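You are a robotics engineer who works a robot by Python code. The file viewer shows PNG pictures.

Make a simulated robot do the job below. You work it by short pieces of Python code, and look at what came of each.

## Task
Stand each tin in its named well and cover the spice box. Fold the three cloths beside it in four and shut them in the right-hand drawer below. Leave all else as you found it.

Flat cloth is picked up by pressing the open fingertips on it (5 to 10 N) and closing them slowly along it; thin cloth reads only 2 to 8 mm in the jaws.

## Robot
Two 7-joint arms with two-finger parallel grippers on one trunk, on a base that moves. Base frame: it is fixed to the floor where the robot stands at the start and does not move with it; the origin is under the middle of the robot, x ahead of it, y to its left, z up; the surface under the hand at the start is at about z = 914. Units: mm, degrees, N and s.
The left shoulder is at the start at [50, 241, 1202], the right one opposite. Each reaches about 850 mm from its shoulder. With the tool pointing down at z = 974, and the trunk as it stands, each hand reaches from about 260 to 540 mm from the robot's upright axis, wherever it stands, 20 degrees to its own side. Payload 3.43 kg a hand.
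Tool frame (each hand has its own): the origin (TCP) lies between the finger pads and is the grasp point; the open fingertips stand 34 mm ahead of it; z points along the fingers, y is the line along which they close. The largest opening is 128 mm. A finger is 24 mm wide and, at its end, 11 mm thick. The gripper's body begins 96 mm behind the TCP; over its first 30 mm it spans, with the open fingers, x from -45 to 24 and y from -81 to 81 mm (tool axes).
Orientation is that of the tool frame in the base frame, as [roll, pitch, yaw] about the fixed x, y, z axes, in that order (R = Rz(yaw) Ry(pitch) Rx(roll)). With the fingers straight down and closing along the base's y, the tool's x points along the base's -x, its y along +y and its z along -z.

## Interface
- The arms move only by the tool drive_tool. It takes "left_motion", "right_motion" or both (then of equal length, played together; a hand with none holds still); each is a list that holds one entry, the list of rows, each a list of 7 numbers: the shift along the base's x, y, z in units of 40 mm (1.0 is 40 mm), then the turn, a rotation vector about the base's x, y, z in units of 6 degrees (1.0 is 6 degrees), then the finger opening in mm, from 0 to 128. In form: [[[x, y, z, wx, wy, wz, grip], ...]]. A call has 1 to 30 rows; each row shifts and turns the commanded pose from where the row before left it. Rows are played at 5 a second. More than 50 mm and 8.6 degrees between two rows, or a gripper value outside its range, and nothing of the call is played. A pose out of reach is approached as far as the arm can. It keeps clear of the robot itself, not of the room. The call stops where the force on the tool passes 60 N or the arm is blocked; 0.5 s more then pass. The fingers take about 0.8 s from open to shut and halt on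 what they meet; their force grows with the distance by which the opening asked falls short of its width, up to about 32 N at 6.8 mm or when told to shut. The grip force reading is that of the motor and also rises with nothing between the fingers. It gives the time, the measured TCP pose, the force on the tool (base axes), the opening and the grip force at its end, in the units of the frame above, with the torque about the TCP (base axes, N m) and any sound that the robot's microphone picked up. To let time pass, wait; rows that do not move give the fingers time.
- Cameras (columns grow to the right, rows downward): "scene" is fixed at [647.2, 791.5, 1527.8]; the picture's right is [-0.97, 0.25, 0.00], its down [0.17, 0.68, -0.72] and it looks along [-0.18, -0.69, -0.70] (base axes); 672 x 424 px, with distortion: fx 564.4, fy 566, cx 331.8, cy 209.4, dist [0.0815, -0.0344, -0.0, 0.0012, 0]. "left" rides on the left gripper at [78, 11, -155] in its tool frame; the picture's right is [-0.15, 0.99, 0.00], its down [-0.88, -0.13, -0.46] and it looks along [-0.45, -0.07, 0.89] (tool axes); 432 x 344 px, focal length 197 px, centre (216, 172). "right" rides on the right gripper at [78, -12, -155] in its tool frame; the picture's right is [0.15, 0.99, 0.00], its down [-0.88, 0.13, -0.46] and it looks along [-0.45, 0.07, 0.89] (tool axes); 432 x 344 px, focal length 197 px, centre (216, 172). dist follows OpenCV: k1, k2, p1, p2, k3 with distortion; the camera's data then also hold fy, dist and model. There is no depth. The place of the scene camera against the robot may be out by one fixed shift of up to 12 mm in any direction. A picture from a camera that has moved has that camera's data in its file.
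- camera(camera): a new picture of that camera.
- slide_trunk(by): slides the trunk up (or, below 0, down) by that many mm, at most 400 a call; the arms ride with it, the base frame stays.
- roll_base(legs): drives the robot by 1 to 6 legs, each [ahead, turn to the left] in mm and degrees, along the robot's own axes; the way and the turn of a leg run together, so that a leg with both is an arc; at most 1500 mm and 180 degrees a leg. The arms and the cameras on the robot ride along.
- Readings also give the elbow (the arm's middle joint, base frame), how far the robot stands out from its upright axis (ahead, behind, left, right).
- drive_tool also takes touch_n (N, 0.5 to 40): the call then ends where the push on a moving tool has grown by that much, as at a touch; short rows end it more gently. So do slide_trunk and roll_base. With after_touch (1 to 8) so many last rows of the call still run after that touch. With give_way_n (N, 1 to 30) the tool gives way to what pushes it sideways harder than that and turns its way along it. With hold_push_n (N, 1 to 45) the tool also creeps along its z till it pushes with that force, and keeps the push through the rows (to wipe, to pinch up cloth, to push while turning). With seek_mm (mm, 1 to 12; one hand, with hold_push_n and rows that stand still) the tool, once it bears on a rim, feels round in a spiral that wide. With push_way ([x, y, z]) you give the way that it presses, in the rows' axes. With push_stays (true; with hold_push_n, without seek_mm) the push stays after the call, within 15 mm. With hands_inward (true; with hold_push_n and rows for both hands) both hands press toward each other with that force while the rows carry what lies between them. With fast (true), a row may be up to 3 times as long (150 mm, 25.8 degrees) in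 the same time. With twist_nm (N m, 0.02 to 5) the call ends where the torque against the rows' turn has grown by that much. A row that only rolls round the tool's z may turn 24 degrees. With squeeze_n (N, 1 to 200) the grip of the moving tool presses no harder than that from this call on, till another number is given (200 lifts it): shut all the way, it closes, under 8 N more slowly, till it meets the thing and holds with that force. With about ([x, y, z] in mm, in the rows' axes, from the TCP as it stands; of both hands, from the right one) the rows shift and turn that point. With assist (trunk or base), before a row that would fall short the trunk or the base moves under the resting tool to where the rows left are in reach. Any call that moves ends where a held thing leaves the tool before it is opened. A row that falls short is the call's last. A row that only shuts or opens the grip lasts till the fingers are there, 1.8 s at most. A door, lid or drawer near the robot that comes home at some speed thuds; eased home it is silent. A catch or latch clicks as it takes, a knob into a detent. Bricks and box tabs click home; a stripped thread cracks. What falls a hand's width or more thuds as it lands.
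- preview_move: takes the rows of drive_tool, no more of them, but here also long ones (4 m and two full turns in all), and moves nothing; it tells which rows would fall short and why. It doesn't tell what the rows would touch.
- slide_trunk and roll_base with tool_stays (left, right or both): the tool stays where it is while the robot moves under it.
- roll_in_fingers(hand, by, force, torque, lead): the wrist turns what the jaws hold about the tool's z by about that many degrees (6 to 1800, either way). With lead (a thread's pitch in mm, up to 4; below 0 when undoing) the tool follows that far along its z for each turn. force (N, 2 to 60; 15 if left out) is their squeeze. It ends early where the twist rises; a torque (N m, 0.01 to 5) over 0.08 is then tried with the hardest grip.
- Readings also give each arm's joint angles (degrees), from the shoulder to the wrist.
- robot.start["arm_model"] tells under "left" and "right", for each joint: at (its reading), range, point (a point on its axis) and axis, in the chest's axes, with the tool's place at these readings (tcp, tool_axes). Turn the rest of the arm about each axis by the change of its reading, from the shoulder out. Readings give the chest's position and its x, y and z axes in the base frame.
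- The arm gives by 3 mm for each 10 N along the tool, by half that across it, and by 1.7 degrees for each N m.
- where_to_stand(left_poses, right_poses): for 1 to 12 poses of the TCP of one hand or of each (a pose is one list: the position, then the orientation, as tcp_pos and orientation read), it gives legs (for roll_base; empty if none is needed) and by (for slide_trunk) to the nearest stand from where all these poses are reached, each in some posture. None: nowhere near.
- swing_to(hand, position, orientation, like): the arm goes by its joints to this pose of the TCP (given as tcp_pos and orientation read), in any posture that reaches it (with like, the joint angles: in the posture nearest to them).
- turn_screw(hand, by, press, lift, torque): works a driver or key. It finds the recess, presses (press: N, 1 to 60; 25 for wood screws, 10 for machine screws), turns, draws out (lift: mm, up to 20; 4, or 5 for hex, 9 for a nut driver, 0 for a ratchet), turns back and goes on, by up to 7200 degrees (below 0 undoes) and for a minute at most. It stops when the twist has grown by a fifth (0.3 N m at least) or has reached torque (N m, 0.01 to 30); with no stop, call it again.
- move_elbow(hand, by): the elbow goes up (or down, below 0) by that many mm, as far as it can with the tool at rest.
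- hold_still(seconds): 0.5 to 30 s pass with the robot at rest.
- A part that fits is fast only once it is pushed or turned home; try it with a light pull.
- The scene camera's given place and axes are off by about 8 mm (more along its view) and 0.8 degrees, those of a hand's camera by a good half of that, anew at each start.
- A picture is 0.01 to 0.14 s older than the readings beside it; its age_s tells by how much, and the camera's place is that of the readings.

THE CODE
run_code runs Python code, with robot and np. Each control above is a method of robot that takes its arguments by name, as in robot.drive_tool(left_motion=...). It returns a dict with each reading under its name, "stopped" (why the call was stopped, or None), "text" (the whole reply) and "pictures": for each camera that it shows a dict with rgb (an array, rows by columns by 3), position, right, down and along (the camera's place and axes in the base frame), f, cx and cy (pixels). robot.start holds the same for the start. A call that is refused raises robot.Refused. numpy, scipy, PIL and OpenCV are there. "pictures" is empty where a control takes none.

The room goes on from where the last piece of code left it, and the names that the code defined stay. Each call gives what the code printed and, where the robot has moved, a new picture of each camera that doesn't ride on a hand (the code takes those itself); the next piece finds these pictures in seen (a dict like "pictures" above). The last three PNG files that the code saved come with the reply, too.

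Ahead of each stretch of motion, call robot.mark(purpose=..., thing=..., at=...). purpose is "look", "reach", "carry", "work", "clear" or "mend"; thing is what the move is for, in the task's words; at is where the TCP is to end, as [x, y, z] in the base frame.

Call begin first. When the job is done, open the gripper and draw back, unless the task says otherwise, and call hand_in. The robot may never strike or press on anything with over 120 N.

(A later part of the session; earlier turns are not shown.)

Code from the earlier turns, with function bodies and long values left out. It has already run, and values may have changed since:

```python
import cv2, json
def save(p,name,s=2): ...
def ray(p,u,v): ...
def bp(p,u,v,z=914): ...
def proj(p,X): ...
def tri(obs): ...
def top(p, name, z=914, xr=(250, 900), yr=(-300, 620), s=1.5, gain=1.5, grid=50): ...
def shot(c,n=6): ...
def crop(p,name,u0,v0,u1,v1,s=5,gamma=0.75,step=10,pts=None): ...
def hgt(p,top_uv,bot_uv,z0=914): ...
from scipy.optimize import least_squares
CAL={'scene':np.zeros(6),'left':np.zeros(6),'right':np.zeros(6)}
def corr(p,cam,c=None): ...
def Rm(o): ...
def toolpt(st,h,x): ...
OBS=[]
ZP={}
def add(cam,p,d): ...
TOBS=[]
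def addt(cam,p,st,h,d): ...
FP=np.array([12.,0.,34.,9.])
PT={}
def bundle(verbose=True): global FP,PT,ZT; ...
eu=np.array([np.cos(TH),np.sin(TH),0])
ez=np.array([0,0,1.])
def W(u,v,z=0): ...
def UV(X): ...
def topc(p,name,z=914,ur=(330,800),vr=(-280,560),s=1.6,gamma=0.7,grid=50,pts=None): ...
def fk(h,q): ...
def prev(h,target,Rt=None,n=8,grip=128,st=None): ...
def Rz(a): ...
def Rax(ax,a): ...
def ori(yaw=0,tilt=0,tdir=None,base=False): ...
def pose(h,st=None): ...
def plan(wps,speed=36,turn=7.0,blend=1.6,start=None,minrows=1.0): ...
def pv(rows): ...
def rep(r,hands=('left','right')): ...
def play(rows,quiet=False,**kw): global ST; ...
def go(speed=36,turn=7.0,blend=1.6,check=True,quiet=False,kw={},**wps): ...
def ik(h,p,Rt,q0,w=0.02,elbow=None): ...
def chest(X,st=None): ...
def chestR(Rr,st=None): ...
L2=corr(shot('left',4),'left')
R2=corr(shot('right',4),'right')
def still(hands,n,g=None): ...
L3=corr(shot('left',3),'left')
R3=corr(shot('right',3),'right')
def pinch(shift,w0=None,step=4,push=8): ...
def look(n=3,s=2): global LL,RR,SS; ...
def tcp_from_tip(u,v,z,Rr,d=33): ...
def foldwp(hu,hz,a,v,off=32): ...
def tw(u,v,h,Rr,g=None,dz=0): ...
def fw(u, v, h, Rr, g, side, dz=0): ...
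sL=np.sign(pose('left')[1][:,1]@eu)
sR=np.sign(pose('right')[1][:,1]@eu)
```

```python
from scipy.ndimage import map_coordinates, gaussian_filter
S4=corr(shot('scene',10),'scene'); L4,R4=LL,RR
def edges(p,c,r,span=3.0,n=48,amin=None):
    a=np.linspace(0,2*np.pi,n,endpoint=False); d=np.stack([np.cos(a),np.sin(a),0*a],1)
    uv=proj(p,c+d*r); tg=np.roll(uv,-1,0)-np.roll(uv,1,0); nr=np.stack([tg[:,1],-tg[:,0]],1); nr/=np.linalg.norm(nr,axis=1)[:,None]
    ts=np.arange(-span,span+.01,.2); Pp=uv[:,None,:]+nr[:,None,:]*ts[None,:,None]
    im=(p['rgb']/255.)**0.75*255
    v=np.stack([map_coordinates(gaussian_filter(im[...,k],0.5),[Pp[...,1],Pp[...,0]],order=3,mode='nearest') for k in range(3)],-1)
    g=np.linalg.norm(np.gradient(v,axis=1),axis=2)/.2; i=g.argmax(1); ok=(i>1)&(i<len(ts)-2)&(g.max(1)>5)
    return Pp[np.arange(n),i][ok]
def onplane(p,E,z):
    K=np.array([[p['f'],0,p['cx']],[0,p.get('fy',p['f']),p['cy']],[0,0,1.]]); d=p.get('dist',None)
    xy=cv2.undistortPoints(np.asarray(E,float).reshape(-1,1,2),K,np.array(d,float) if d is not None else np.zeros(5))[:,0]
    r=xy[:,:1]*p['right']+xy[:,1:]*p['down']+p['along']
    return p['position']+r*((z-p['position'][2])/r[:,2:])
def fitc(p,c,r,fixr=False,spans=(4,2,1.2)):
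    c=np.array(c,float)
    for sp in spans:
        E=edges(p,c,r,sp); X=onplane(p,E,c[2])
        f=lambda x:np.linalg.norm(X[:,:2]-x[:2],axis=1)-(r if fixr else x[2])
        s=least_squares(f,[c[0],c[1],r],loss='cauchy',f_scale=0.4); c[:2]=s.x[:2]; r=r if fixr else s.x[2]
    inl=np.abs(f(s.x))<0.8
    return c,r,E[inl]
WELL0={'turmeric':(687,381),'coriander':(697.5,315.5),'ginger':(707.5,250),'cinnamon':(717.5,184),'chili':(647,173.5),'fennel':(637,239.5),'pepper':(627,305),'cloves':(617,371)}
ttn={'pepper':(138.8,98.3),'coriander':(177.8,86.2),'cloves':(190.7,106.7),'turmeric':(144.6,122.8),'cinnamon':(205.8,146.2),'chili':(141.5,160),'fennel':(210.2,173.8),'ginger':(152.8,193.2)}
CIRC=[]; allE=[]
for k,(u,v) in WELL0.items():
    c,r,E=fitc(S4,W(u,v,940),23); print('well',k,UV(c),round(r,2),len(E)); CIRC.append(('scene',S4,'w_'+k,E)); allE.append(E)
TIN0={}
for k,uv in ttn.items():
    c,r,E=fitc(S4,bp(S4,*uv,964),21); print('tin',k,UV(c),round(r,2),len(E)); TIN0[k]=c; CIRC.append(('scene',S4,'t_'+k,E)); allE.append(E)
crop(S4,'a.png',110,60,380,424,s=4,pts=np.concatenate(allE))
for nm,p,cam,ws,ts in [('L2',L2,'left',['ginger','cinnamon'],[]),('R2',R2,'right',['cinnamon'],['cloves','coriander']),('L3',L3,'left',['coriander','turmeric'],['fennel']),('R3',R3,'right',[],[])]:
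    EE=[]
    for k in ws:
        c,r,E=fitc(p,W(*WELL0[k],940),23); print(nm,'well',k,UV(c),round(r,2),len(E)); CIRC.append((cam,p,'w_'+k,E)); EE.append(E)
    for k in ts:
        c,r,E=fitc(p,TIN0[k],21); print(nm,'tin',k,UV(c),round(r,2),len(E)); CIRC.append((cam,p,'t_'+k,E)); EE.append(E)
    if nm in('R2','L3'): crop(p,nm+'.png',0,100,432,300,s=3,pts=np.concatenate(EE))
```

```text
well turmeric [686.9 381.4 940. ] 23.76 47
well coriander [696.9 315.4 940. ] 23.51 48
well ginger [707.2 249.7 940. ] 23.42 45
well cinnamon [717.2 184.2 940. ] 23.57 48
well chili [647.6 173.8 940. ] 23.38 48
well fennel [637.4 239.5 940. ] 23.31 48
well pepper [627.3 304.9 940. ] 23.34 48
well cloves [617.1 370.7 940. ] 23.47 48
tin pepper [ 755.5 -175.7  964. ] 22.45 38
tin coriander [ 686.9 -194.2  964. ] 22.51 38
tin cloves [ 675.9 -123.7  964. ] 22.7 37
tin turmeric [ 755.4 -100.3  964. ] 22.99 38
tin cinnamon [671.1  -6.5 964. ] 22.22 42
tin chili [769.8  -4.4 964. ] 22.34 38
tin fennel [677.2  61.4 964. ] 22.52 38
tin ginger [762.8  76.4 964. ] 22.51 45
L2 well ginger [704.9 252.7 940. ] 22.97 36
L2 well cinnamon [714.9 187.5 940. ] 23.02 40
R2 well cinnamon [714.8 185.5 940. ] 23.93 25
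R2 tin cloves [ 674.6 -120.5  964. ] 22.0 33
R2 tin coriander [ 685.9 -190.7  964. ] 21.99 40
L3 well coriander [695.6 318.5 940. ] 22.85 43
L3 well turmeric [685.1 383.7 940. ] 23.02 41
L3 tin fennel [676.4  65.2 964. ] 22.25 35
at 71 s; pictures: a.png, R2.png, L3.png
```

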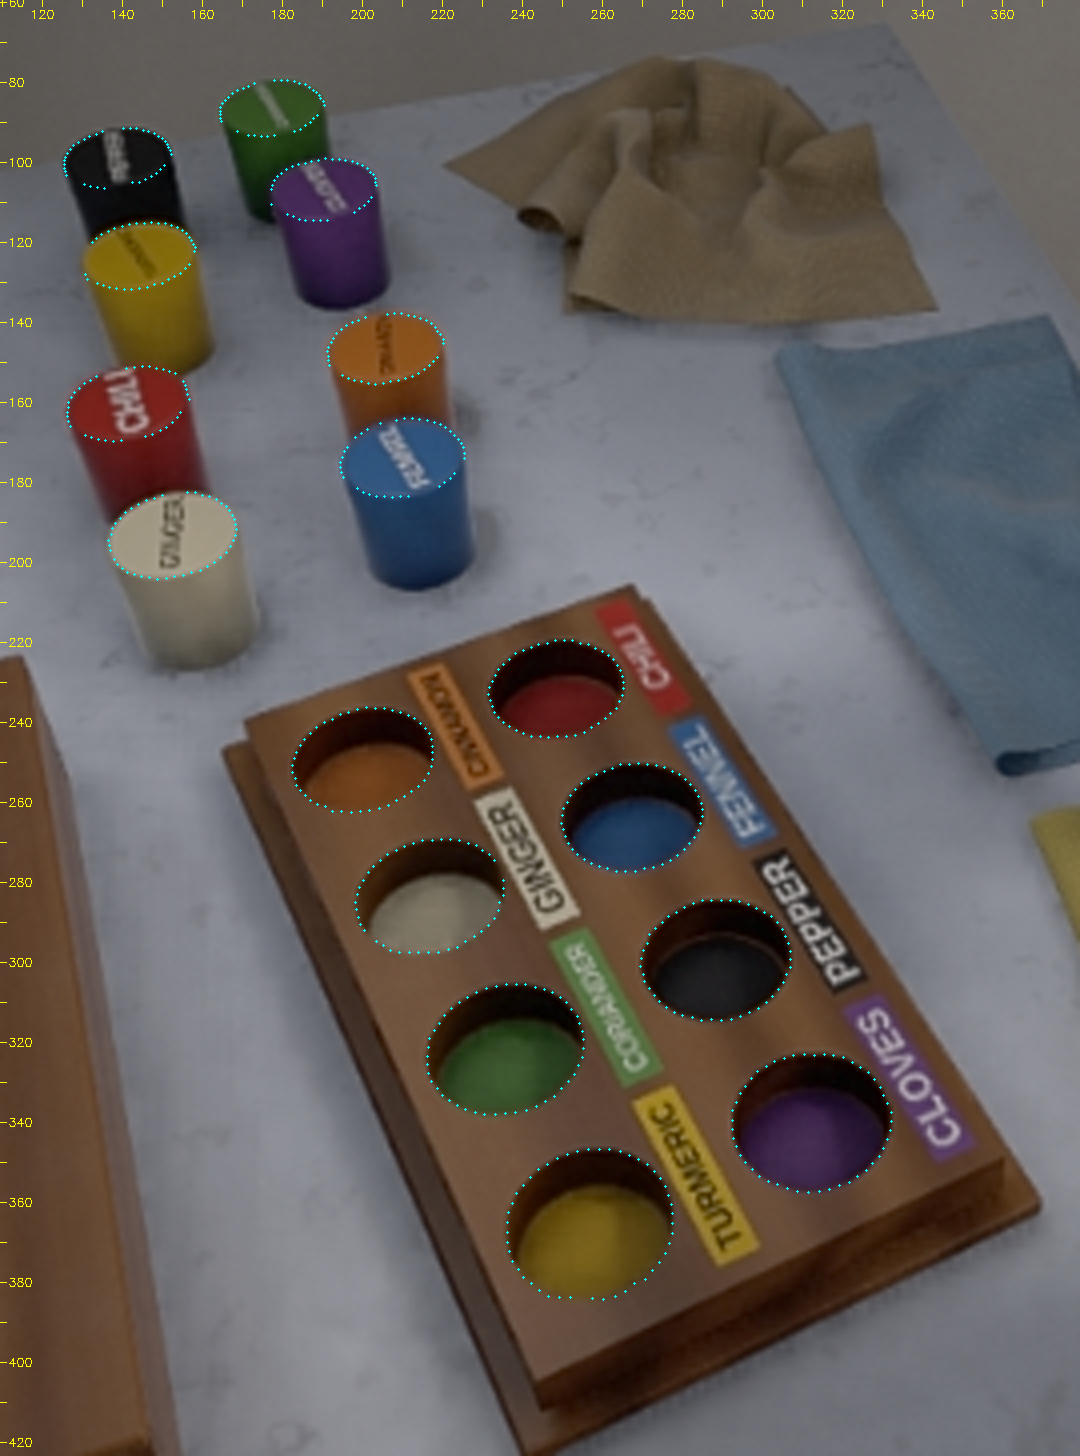

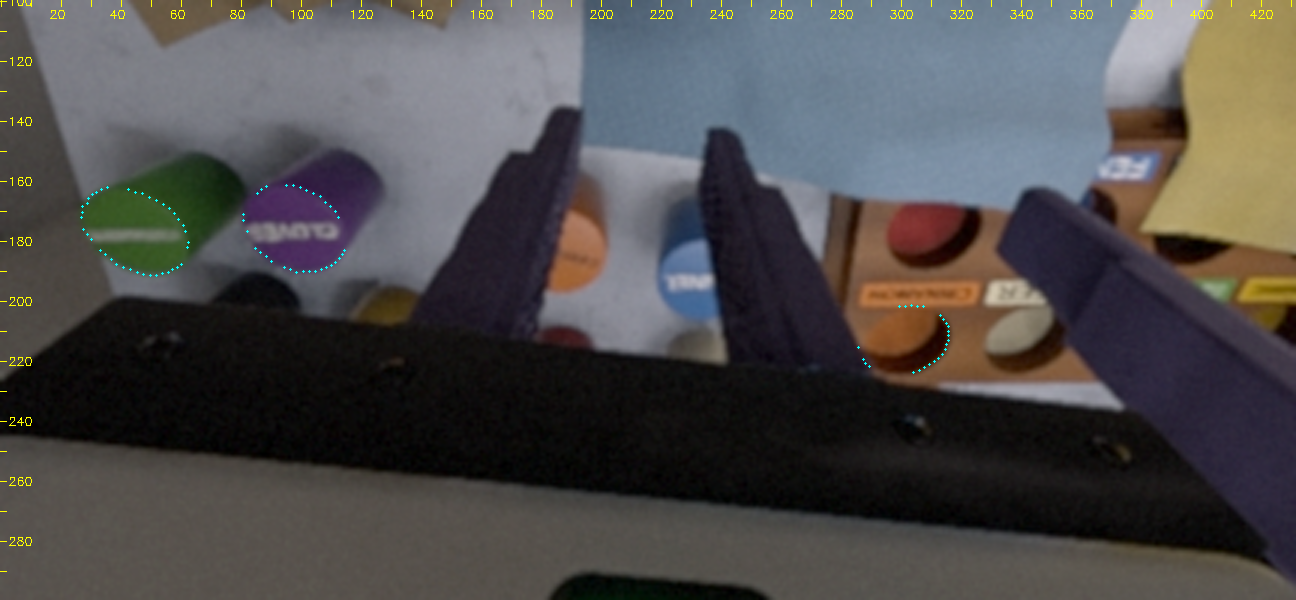

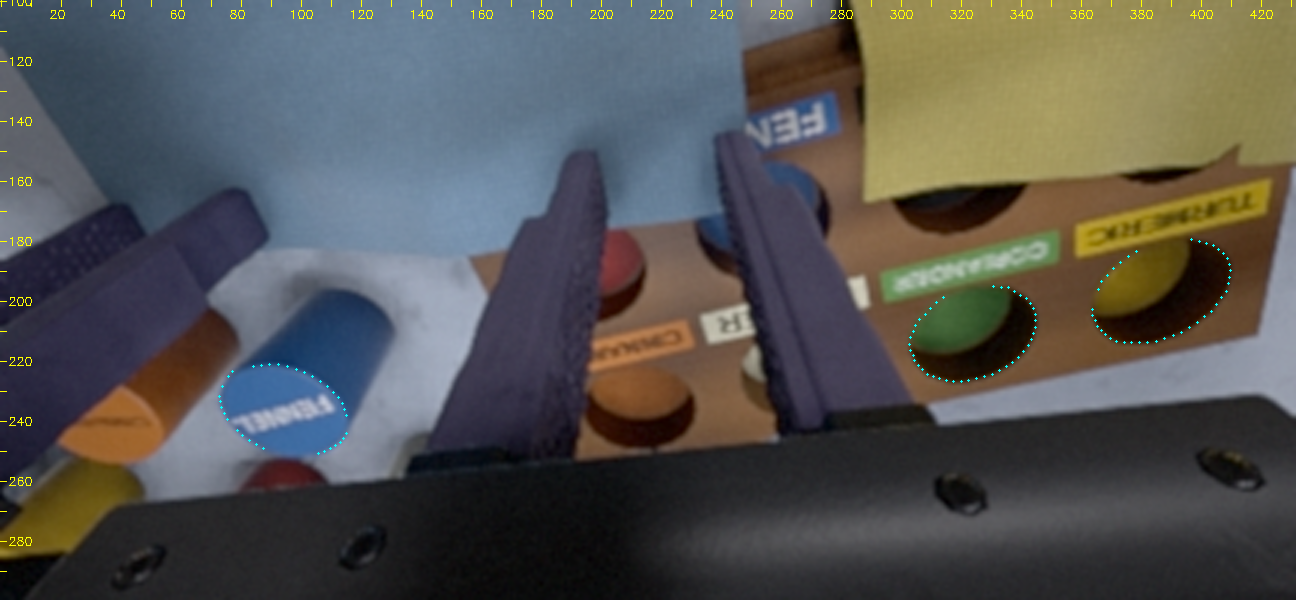

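```python
def bundle2(verbose=True):
    global FP,PT,ZT,CC,GEO
    names=sorted({o[2] for o in OBS}); cn=sorted({o[2] for o in CIRC})
    X0=[PT[n] if n in PT else tri([(corr(o[1],o[0]),o[3],o[4]) for o in OBS if o[2]==n])[0] for n in names]
    C0=[(W(*WELL0[n[2:]],0) if n[0]=='w' else TIN0[n[2:]])[:2] for n in cn]
    x0=np.concatenate([CAL['scene'],CAL['left'],CAL['right'],FP,[914.,940,964,23.3,22.2],np.ravel(X0),np.ravel(C0)]); n1=27+3*len(names)
    def res(x,parts=False):
        C={'scene':x[:6],'left':x[6:12],'right':x[12:18]}; fp=x[18:22]; zt,zw,zn,rw,rn=x[22:27]; D=dict(zip(names,x[27:n1].reshape(-1,3))); Cc=dict(zip(cn,x[n1:].reshape(-1,2)))
        cache={}
        def cc(p,cam):
            if id(p) not in cache: cache[id(p)]=corr(p,cam,C[cam])
            return cache[id(p)]
        r=[(proj(cc(p,cam),D[n])-[u,v])/0.5 for cam,p,n,u,v in OBS]
        r1=[(proj(cc(p,cam),toolpt(st,h,[sx*fp[0],sd*(st[h+'_width']/2+fp[1]+ou*fp[3]),fp[2]]))-[u,v])/0.7 for cam,p,st,h,(sx,sd,ou),u,v in TOBS]
        r2=[(np.linalg.norm(onplane(cc(p,cam),E,zw if n[0]=='w' else zn)[:,:2]-Cc[n],axis=1)-(rw if n[0]=='w' else rn)) for cam,p,n,E in CIRC]
        pr=[x[:3]/7,x[3:6]/0.6,x[6:9]/5,x[9:12]/0.4,x[12:15]/5,x[15:18]/0.4,(fp-[12,0,34,10])/[1,1.5,1.5,2],[(zt-914.1)/0.6,(zw-zt-26.1)/0.6],[(D[n][2]-zt-ZP[n])/0.7 for n in names if n in ZP]]
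        if parts: return np.array(r)*.5,np.array(r1)*.7,r2
        return np.concatenate([np.ravel(r),np.ravel(r1),np.concatenate(r2)/1.8]+[np.ravel(a) for a in pr])
    s=least_squares(res,x0,loss='soft_l1',f_scale=2); x=s.x
    CAL['scene'],CAL['left'],CAL['right']=x[:6],x[6:12],x[12:18]; FP=x[18:22]; ZT=x[22]; GEO=x[22:27]; PT=dict(zip(names,x[27:n1].reshape(-1,3)))
    CC={n:np.array([*c,x[23] if n[0]=='w' else x[24]]) for n,c in zip(cn,x[n1:].reshape(-1,2))}
    if verbose:
        for k in CAL: print(k,np.round(CAL[k],2).tolist())
        print('finger',FP,'geo',np.round(GEO,2).tolist())
        r,r1,r2=res(x,True); print('rms',np.sqrt((r**2).mean()),np.sqrt((r1**2).mean()),[(o[0][0],o[2],round(float(np.sqrt((e**2).mean())),1)) for o,e in zip(CIRC,r2) if o[0]!='scene'])
        for n in CC: print(n,UV(CC[n]))
for k in ['bNR','bNL','yNR','yNL','tNL']: ZP[k]=0.8
bundle2()
```

```text
scene [-5.24, 10.21, 8.85, 0.09, 0.2, -0.16]
left [-3.9, -3.7, 11.8, -0.42, 0.14, -0.11]
right [2.57, 5.52, 2.2, -0.39, 0.21, 0.04]
finger [11.4  1.4 33.3  8.9] geo [914.19, 939.96, 963.27, 23.25, 22.38]
rms 0.28893700795276744 0.30596013736709193 [('l', 'w_ginger', 0.3), ('l', 'w_cinnamon', 0.4), ('r', 'w_cinnamon', 0.9), ('r', 't_cloves', 0.4), ('r', 't_coriander', 0.5), ('l', 'w_coriander', 0.4), ('l', 'w_turmeric', 0.3), ('l', 't_fennel', 0.3)]
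t_chili [768.3  -0.3 963.3]
t_cinnamon [670.3  -3.4 963.3]
t_cloves [ 675.3 -120.5  963.3]
t_coriander [ 686.5 -191.   963.3]
t_fennel [676.2  64.5 963.3]
t_ginger [761.1  80.3 963.3]
t_pepper [ 754.7 -171.6  963.3]
t_turmeric [754.2 -96.1 963.3]
w_chili [646.3 176.6 940. ]
w_cinnamon [715.2 187.4 940. ]
w_cloves [615.7 372.3 940. ]
w_coriander [695.1 318.1 940. ]
w_fennel [636.1 242.  940. ]
w_ginger [705.2 252.6 940. ]
w_pepper [625.9 307.  940. ]
w_turmeric [684.8 383.4 940. ]
at 71 s; pictures: none, as the robot has not moved
```

```python
TIN={k[2:]:CC[k].copy() for k in CC if k[0]=='t'}; WELL={k[2:]:CC[k].copy() for k in CC if k[0]=='w'}
def at(c,z): return np.array([c[0],c[1],z],float)
robot.mark(purpose='reach',thing='cinnamon tin',at=at(TIN['cinnamon'],976).tolist())
ST=robot.roll_base(legs=[[80,0]]); rep(ST); print(UV(list(ST['robot x, y, heading'][:2])+[0]))
go(right=[(W(560,160,1050),ori(-85),60),(at(TIN['cinnamon'],1045),ori(-90),60),(at(TIN['cinnamon'],1012),)],speed=[38,38,22])
look(4)
for k in ['cinnamon','fennel','chili','ginger']:
    c,r,E=fitc(RR,TIN[k],22.2); print(k,UV(c)-UV(TIN[k]),round(r,2),len(E))
for k in ['cinnamon','chili']:
    c,r,E=fitc(RR,WELL[k],23.2); print('w',k,UV(c)-UV(WELL[k]),round(r,2),len(E))
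```

```text
t=75.2 stopped: stopped in leg 1: the robot was blocked (base on something outside, ahead, 0.40 m up); the commanded pose is now the measured one base [97.0, 207.2, 4.3] chest z 1199.4
  left uvz [ 379.1  506.9 1001.1] ori [-170.1, 0.2, 95.0] F [1.9, 1.0, 0.7] w 49.8 gf 0.0 q [102, 82, -95, 137, 105, -99, -34]
  right uvz [ 377.2  300.3 1000. ] ori [-172.3, -2.2, 112.7] F [-0.4, 1.9, -0.1] w 50.0 gf 0.1 q [114, -8, -103, 99, -59, 71, -11]
  >> ['stops so far: 1', 'stopped in leg 1: the robot was blocked (base on something outside, ahead, 0.40 m up); the commanded pose is now the measured one']
[114.8 197.9   0. ]
t=79.2 stopped: None base [97.2, 207.2, 4.3] chest z 1199.2
  right uvz [ 669.6   -3.7 1012.9] ori [-179.9, 0.1, 95.3] F [1.0, 0.6, -0.3] w 60.0 gf 0.0 q [110, 28, -115, 74, -69, 81, -51]
  >> ["right joints allow a turn about the tool's z of: [230.0, -120.0]", 'stops so far: 1']
cinnamon [1.3 0.1 0. ] 21.94 43
fennel [0.9 0.7 0. ] 22.39 48
chili [1.7 0.3 0. ] 21.87 37
ginger [1.3 1.3 0. ] 22.09 48
code34:6: RuntimeWarning: invalid value encountered in divide
  uv=proj(p,c+d*r); tg=np.roll(uv,-1,0)-np.roll(uv,1,0); nr=np.stack([tg[:,1],-tg[:,0]],1); nr/=np.linalg.norm(nr,axis=1)[:,None]
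w cinnamon [2492.1  792.     0. ] 2634.96 1
Traceback (most recent call last):
  File "code36", line 11, in <module>
    c,r,E=fitc(RR,WELL[k],23.2); print('w',k,UV(c)-UV(WELL[k]),round(r,2),len(E))
          ~~~~^^^^^^^^^^^^^^^^^
  File "code34", line 20, in fitc
    E=edges(p,c,r,sp); X=onplane(p,E,c[2])
                         ~~~~~~~^^^^^^^^^^
  File "code34", line 14, in onplane
    xy=cv2.undistortPoints(np.asarray(E,float).reshape(-1,1,2),K,np.array(d,float) if d is not None else np.zeros(5))[:,0]
       ~~~~~~~~~~~~~~~~~~~^^^^^^^^^^^^^^^^^^^^^^^^^^^^^^^^^^^^^^^^^^^^^^^^^^^^^^^^^^^^^^^^^^^^^^^^^^^^^^^^^^^^^^^^^^^
cv2.error: OpenCV(4.12.0) /io/opencv/modules/calib3d/src/undistort.dispatch.cpp:347: error: (-215:Assertion failed) CV_IS_MAT(_src) && CV_IS_MAT(_dst) && (_src->rows == 1 || _src->cols == 1) && (_dst->rows == 1 || _dst->cols == 1) && _src->cols + _src->rows - 1 == _dst->rows + _dst->cols - 1 && (CV_MAT_TYPE(_src->type) == CV_32FC2 || CV_MAT_TYPE(_src->type) == CV_64FC2) && (CV_MAT_TYPE(_dst->type) == CV_32FC2 || CV_MAT_TYPE(_dst->type) == CV_64FC2) in function 'cvUndistortPointsInternal'
at 79 s; pictures: scene, hands.png
```

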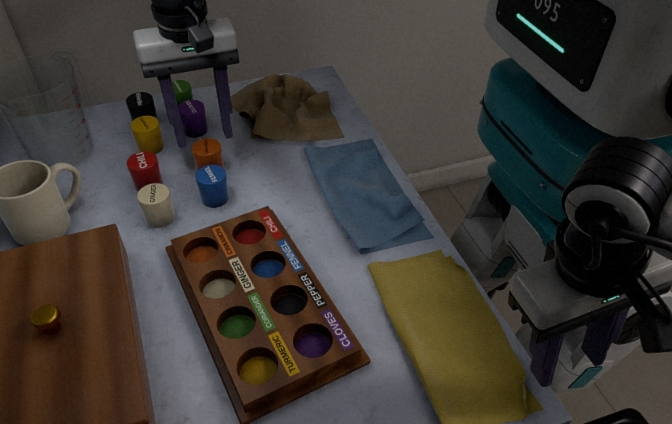

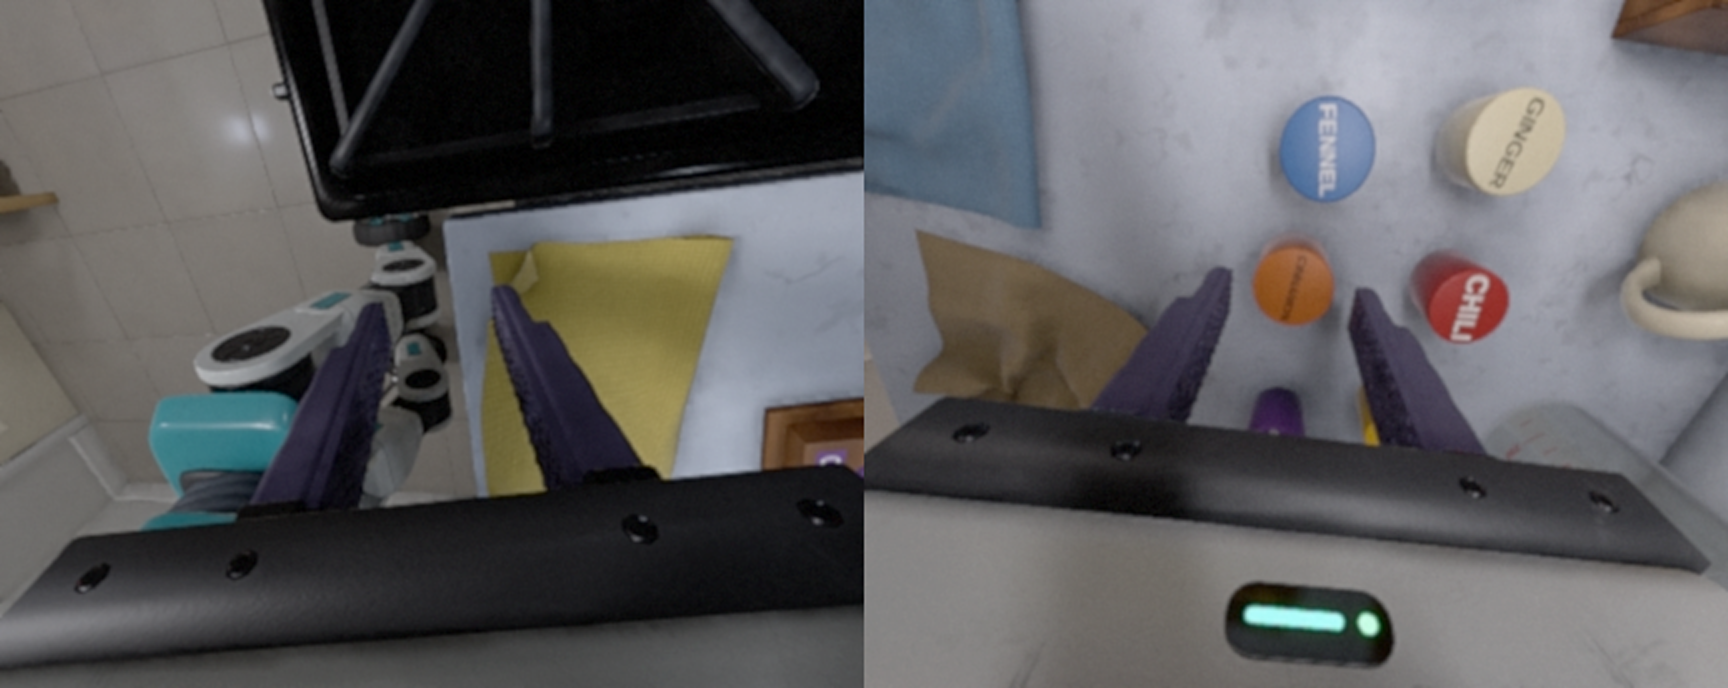

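```python
for k in TIN: TIN[k]=TIN[k]+W(0.7,0.3,0)
def shoulder(h): return np.array(ST['chest position'])+np.array(ST['chest axes']).T@np.array([50,241 if h=='left' else -241,0])
def rdir(h,c):
    d=UV(np.array(c)-shoulder(h)); return np.degrees(np.arctan2(d[1],d[0]))
def tori(c,t,d=None):
    d=rdir('right',c) if d is None else d
    return ori(d-180,t,d)
GZ=954.
def gp(c,z,Rr,g=None): return (at(c,z)-Rr[:,2]*22,Rr,g)
TILT={'cinnamon':14,'chili':14,'ginger':17,'fennel':12,'coriander':22,'pepper':14,'turmeric':28,'cloves':16}
def pick(k,pre=[],sp=[]):
    Rr=tori(TIN[k],TILT[k]); c=TIN[k]
    robot.mark(purpose='reach',thing=k+' tin',at=gp(c,GZ,Rr)[0].tolist())
    go(right=pre+[gp(c,992,Rr,57),gp(c,GZ,Rr,57)],speed=sp+[38,20],turn=8,quiet=True)
    r=play(still(['right'],1,36),quiet=True)
    global HOLD
    p,Rm_=pose('right'); HOLD=(Rm_.T@(at(c,963.3)-p),Rm_.T@ez)
    print(k,'width',r['right_width'],'gf',r['right_grasp_force'],'err',UV(p-gp(c,GZ,Rr)[0]))
    return r
def carry(k):
    c=TIN[k]; w=WELL[k]; R1=pose('right')[1]; R2_=tori(w,TILT[k])
    robot.mark(purpose='carry',thing=k+' tin to its well',at=gp(w,GZ+6,R2_)[0].tolist())
    go(right=[gp(c,GZ+72,R1),gp(w,GZ+72,R2_),gp(w,GZ+36,R2_)],speed=[30,38,18],turn=8,blend=1.4,quiet=True)
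def aim(k,empty,save_=True):
    global RR
    RR=corr(shot('right',4),'right'); p,Rr=pose('right'); t0=p+Rr@HOLD[0]; EE=[]; D=[]
    c,r,E=fitc(RR,t0,22.0,spans=(4,2,1.2)); EE.append(E)
    print(' held tin off',UV(c-t0),'r',round(r,2),len(E))
    for n in empty:
        uv=proj(RR,WELL[n])
        if not(15<uv[0]<417 and 12<uv[1]<205): continue
        try:
            cw,rw,E=fitc(RR,WELL[n],23.2,fixr=True,spans=(3,1.6,1.2)); EE.append(E); print('  well',n,UV(cw-WELL[n]),len(E))
            if len(E)>=26: D.append(cw-WELL[n])
        except Exception as e: pass
    if save_: crop(RR,'aim.png',60,0,400,240,s=4,pts=np.concatenate(EE))
    dw=np.median(D,0) if D else np.zeros(3)
    corr_=(WELL[k]+dw-c); corr_[2]=0; print(' correction',UV(corr_),'dw',UV(dw))
    return corr_
pick('cinnamon'); carry('cinnamon'); rep(ST,['right'])
empty=list(WELL); empty.remove('cinnamon'); cr=aim('cinnamon',empty)
```

```text
cinnamon width 43.2 gf 31.7 err [ 0.3  0.3 -0.8]
t=86.2 stopped: None base [97.2, 207.2, 4.3] chest z 1199.9
  right uvz [ 710.6  184.8 1011.5] ori [-179.8, -13.9, 27.4] F [-0.1, -0.6, 0.8] w 43.2 gf 31.6 q [108, 6, -113, 64, -72, 68, 31]
  >> ["right joints allow a turn about the tool's z of: [150.0, -200.0]", 'stops so far: 1']
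 held tin off [-0.3 -1.1  0. ] r 22.07 40
  well chili [ 0.9 -0.6  0. ] 36
  well cloves [ 0.8 -1.9  0. ] 32
  well coriander [ 1.  -1.6  0. ] 41
  well fennel [ 1.2 -1.8  0. ] 26
  well ginger [ 1.1 -1.   0. ] 37
  well pepper [ 0.4 -1.5  0. ] 27
  well turmeric [ 1.  -1.9  0. ] 40
 correction [1.3 0.3 0. ] dw [ 1.  -1.6  0. ]
at 86 s; pictures: scene, aim.png
```

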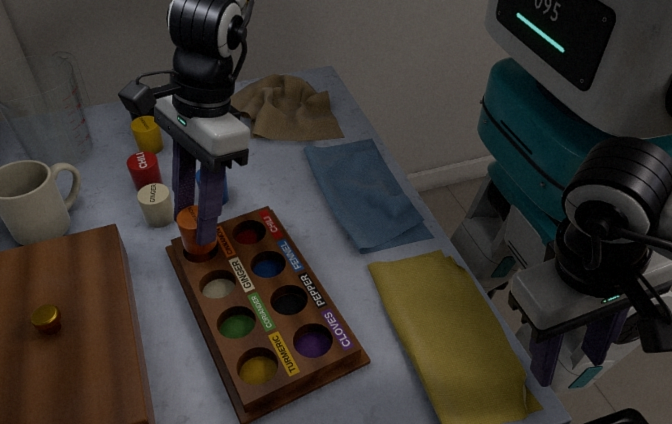

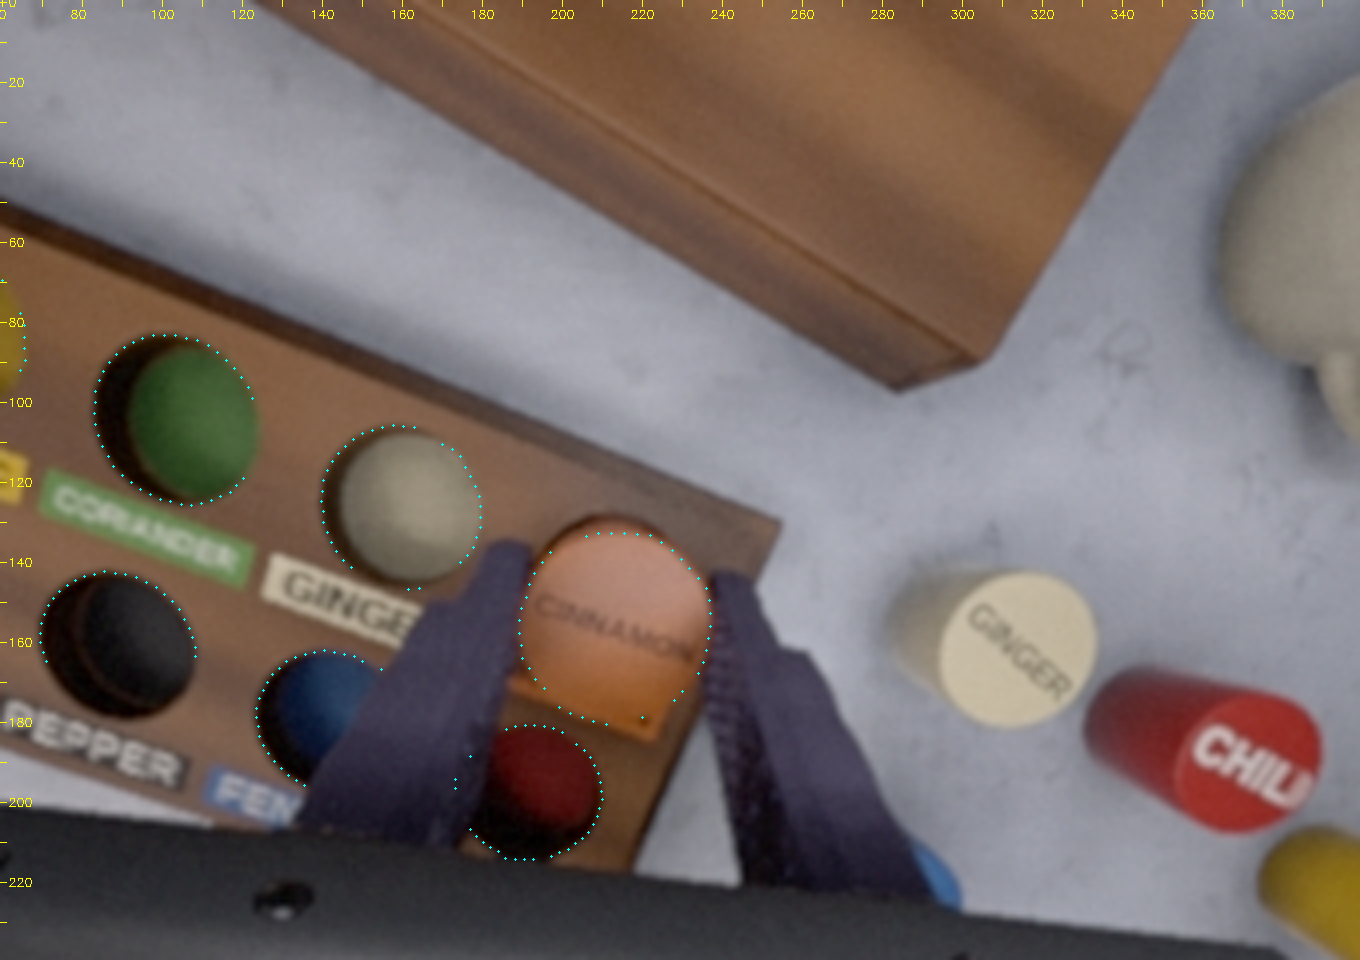

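```python
def lower(k,cr):
    p,Rr=pose('right'); bot=(p+Rr@HOLD[0])[2]-49.2
    d=bot-920+3
    rows=[[cr[0]/40,cr[1]/40,-3/40,0,0,0,36]]+[[0,0,-(d-3)/6/40,0,0,0,36]]*6
    r=play({'right':[[float(x) for x in w] for w in rows]},quiet=True,touch_n=7) if False else robot.drive_tool(right_motion=[[[float(x) for x in w] for w in rows]],touch_n=7)
    globals()['ST']=r
    p,Rr=pose('right'); bot=(p+Rr@HOLD[0])[2]-49.2
    print(k,'bottom z',round(bot,1),'F',r['right_force'],'stopped',r['stopped'])
    return bot
b=lower('cinnamon',cr+W(0,0.5,0))
```

```text
cinnamon bottom z 922.3 F [-1.3, 0.1, 1.5] stopped stopped in row 7 (right hand): the force on the tool changed by as much as was asked; the commanded pose now lies on the row's line, as far along as the tool got
at 89 s; pictures: scene
```

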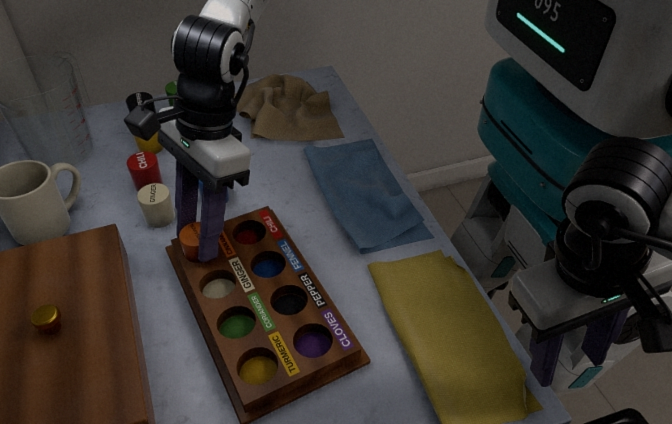

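```python
def release(k):
    p,Rr=pose('right')
    robot.mark(purpose='clear',thing=k+' tin',at=(p+[0,0,45]).tolist())
    play(still(['right'],1,57),quiet=True)
    return [(p+[0,0,44],Rr,57)]
def dotin(k,pre,auto=True):
    r=pick(k,pre,[26]*len(pre))
    if not 41<r['right_width']<46: raise RuntimeError('grip')
    carry(k); empty.remove(k)
    cr=aim(k,empty)
    if np.linalg.norm(cr)>4: raise RuntimeError('big correction')
    b=lower(k,cr)
    if b>924.5: raise RuntimeError('not down')
pre=release('cinnamon'); dotin('chili',pre)
```

```text
chili width 43.5 gf 31.3 err [0.2 0.2 0.7]
 held tin off [-0.5 -1.1  0. ] r 22.5 37
  well cloves [ 1.4 -1.5  0. ] 42
  well coriander [ 0.8 -1.4  0. ] 46
  well fennel [ 1.3 -1.4  0. ] 46
  well ginger [ 1.1 -0.9  0. ] 38
  well pepper [ 0.6 -1.1  0. ] 31
 correction [1.2 0.2 0. ] dw [ 1.  -1.3  0. ]
chili bottom z 922.2 F [-1.4, -1.5, 1.6] stopped stopped in row 7 (right hand): the force on the tool changed by as much as was asked; the commanded pose now lies on the row's line, as far along as the tool got
at 98 s; pictures: scene, aim.png
```

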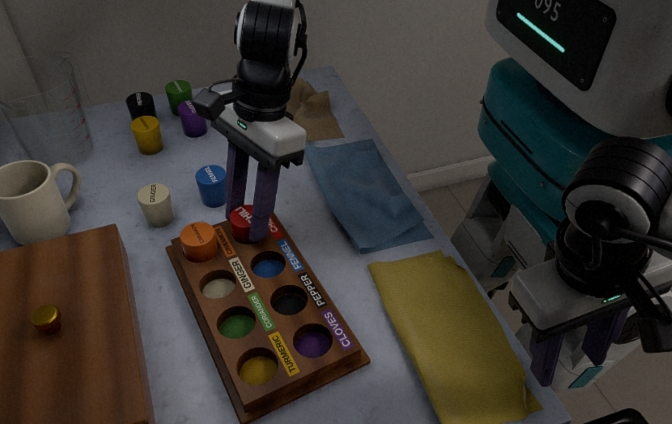

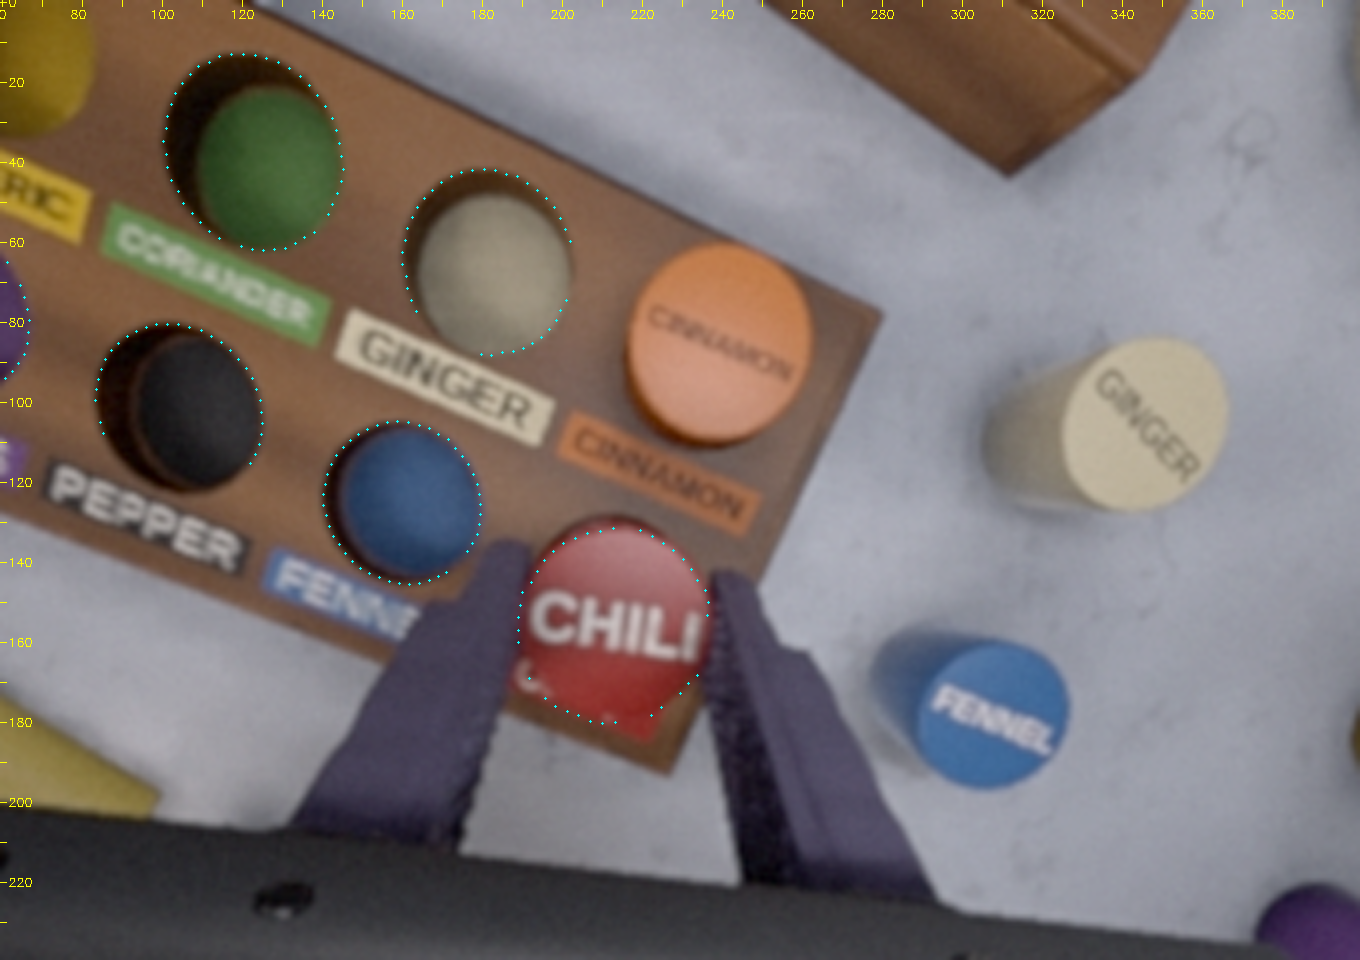

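```python
for k in WELL: WELL[k]=WELL[k]+W(1.0,-1.2,0)
def release(k):
    p,Rr=pose('right')
    robot.mark(purpose='clear',thing=k+' tin',at=(p+[0,0,45]).tolist())
    play(still(['right'],1,52),quiet=True)
    return [(p+[0,0,46],Rr,52)]
last='chili'
for k in ['ginger','fennel','coriander']:
    dotin(k,release(last)); last=k
```

```text
ginger width 43.5 gf 22.6 err [ 0.  -0.   0.1]
 held tin off [ 0.5 -1.3  0. ] r 22.49 45
  well cloves [ 0.7 -0.1  0. ] 34
  well coriander [ 0.2 -0.3  0. ] 46
  well fennel [-0.5  0.5  0. ] 29
  well pepper [-0.2 -0.5  0. ] 27
  well turmeric [-0.  -0.6  0. ] 46
 correction [-0.1  0.2  0. ] dw [ 0.  -0.3  0. ]
ginger bottom z 922.1 F [0.3, -0.9, 2.3] stopped stopped in row 7 (right hand): the force on the tool changed by as much as was asked; the commanded pose now lies on the row's line, as far along as the tool got
fennel width 43.5 gf 31.8 err [-0.  -0.6  0.2]
 held tin off [-0.2 -1.6  0. ] r 22.32 33
  well cloves [ 0.2 -0.   0. ] 43
  well coriander [-0.4  0.   0. ] 47
  well pepper [0.2 0.  0. ] 33
  well turmeric [-0.3 -0.4  0. ] 35
 correction [0.9 1.3 0. ] dw [-0.  0.  0.]
fennel bottom z 922.1 F [0.1, 0.6, 2.4] stopped stopped in row 7 (right hand): the force on the tool changed by as much as was asked; the commanded pose now lies on the row's line, as far along as the tool got
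coriander width 43.2 gf 32.2 err [-0.   0.1 -0.6]
 held tin off [ 0.2 -0.8  0. ] r 21.75 36
  well cloves [-0.1 -0.4  0. ] 33
  well pepper [-0.6  0.3  0. ] 16
  well turmeric [-0.1 -0.5  0. ] 44
 correction [-0.3  0.2  0. ] dw [-0.1 -0.5  0. ]
coriander bottom z 922.4 F [-0.3, 1.0, 2.1] stopped stopped in row 7 (right hand): the force on the tool changed by as much as was asked; the commanded pose now lies on the row's line, as far along as the tool got
at 128 s; pictures: scene, aim.png
```

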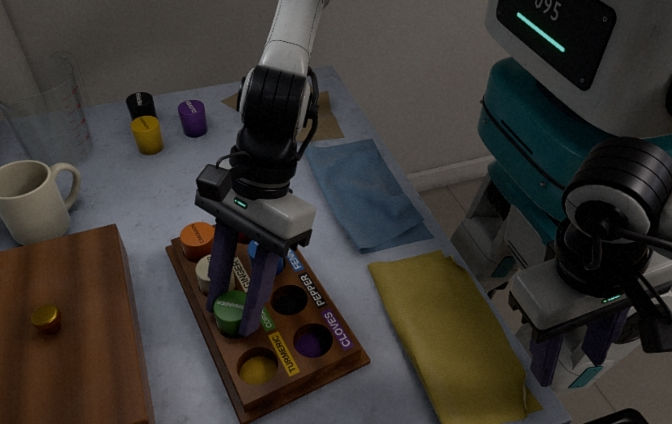

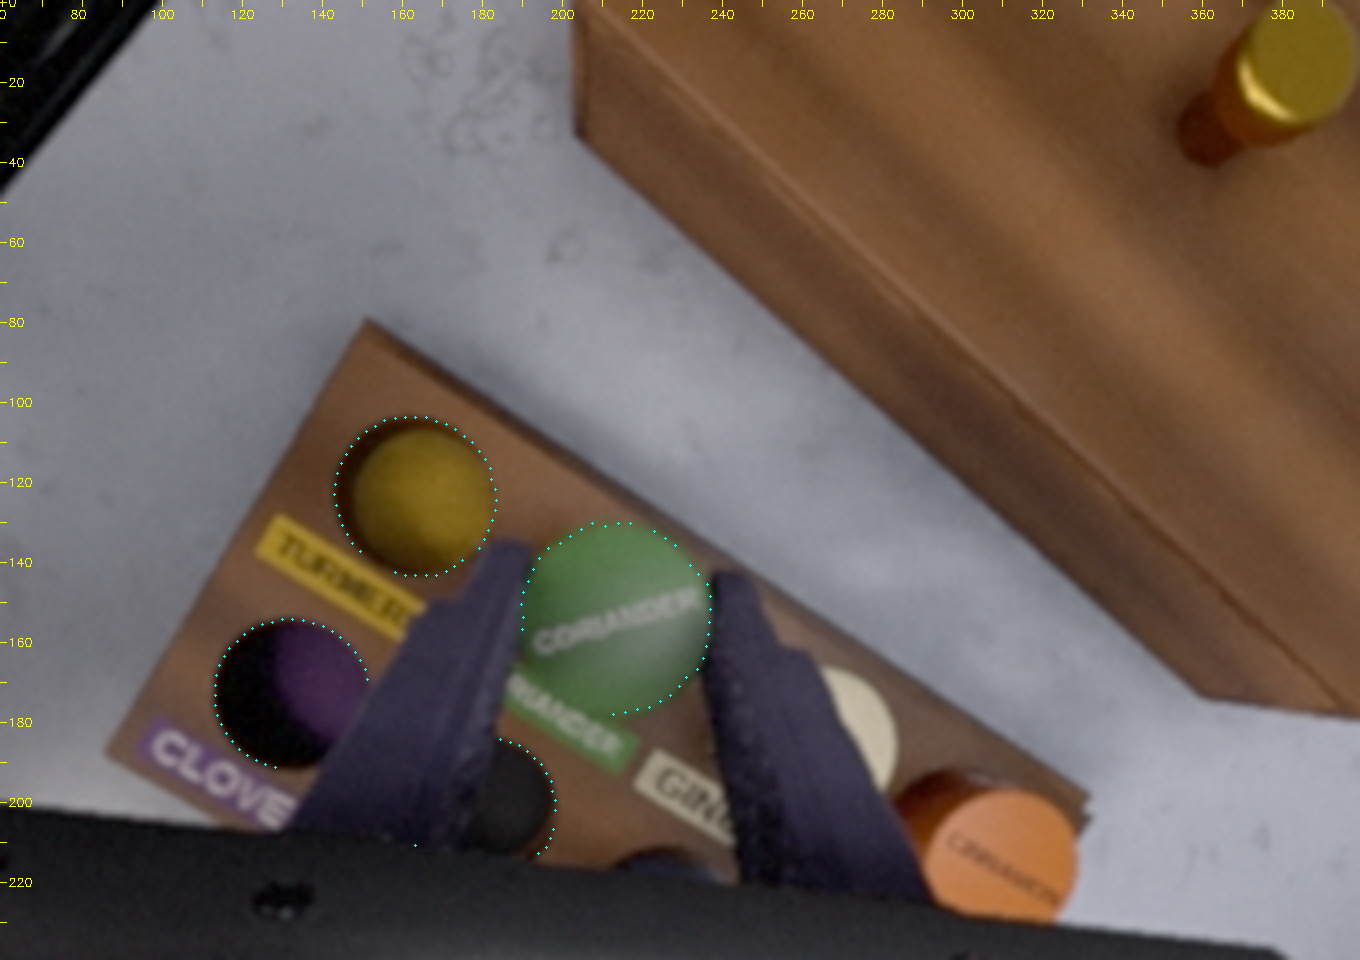

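```python
RP={'coriander':RR}
for k in ['turmeric','pepper','cloves']:
    dotin(k,release(last)); last=k; RP[k]=RR
save(RP['coriander'],'a.png',3); save(RP['turmeric'],'b.png',3)
```

```text
turmeric width 43.5 gf 31.9 err [0.7 0.6 0.4]
 held tin off [-0.3 -0.6  0. ] r 22.44 39
  well cloves [-0.4 -0.3  0. ] 16
 correction [1.4 1.3 0. ] dw [0. 0. 0.]
turmeric bottom z 922.3 F [-0.6, 1.3, 3.1] stopped stopped in row 7 (right hand): the force on the tool changed by as much as was asked; the commanded pose now lies on the row's line, as far along as the tool got
pepper width 43.5 gf 22.3 err [-0.8 -1.1 -0.2]
 held tin off [ 1.3 -2.2  0. ] r 21.53 38
  well cloves [0.2 0.2 0. ] 46
 correction [-1.9  0.2  0. ] dw [0.2 0.2 0. ]
pepper bottom z 922.1 F [-0.4, 0.8, 2.9] stopped stopped in row 7 (right hand): the force on the tool changed by as much as was asked; the commanded pose now lies on the row's line, as far along as the tool got
cloves width 43.5 gf 31.8 err [-0.   0.4  0.1]
 held tin off [ 0.2 -1.2  0. ] r 22.0 44
 correction [-1.2  1.4  0. ] dw [0. 0. 0.]
cloves bottom z 922.2 F [-1.3, 1.0, 1.2] stopped stopped in row 7 (right hand): the force on the tool changed by as much as was asked; the commanded pose now lies on the row's line, as far along as the tool got
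at 164 s; pictures: scene, aim.png, a.png, b.png
```

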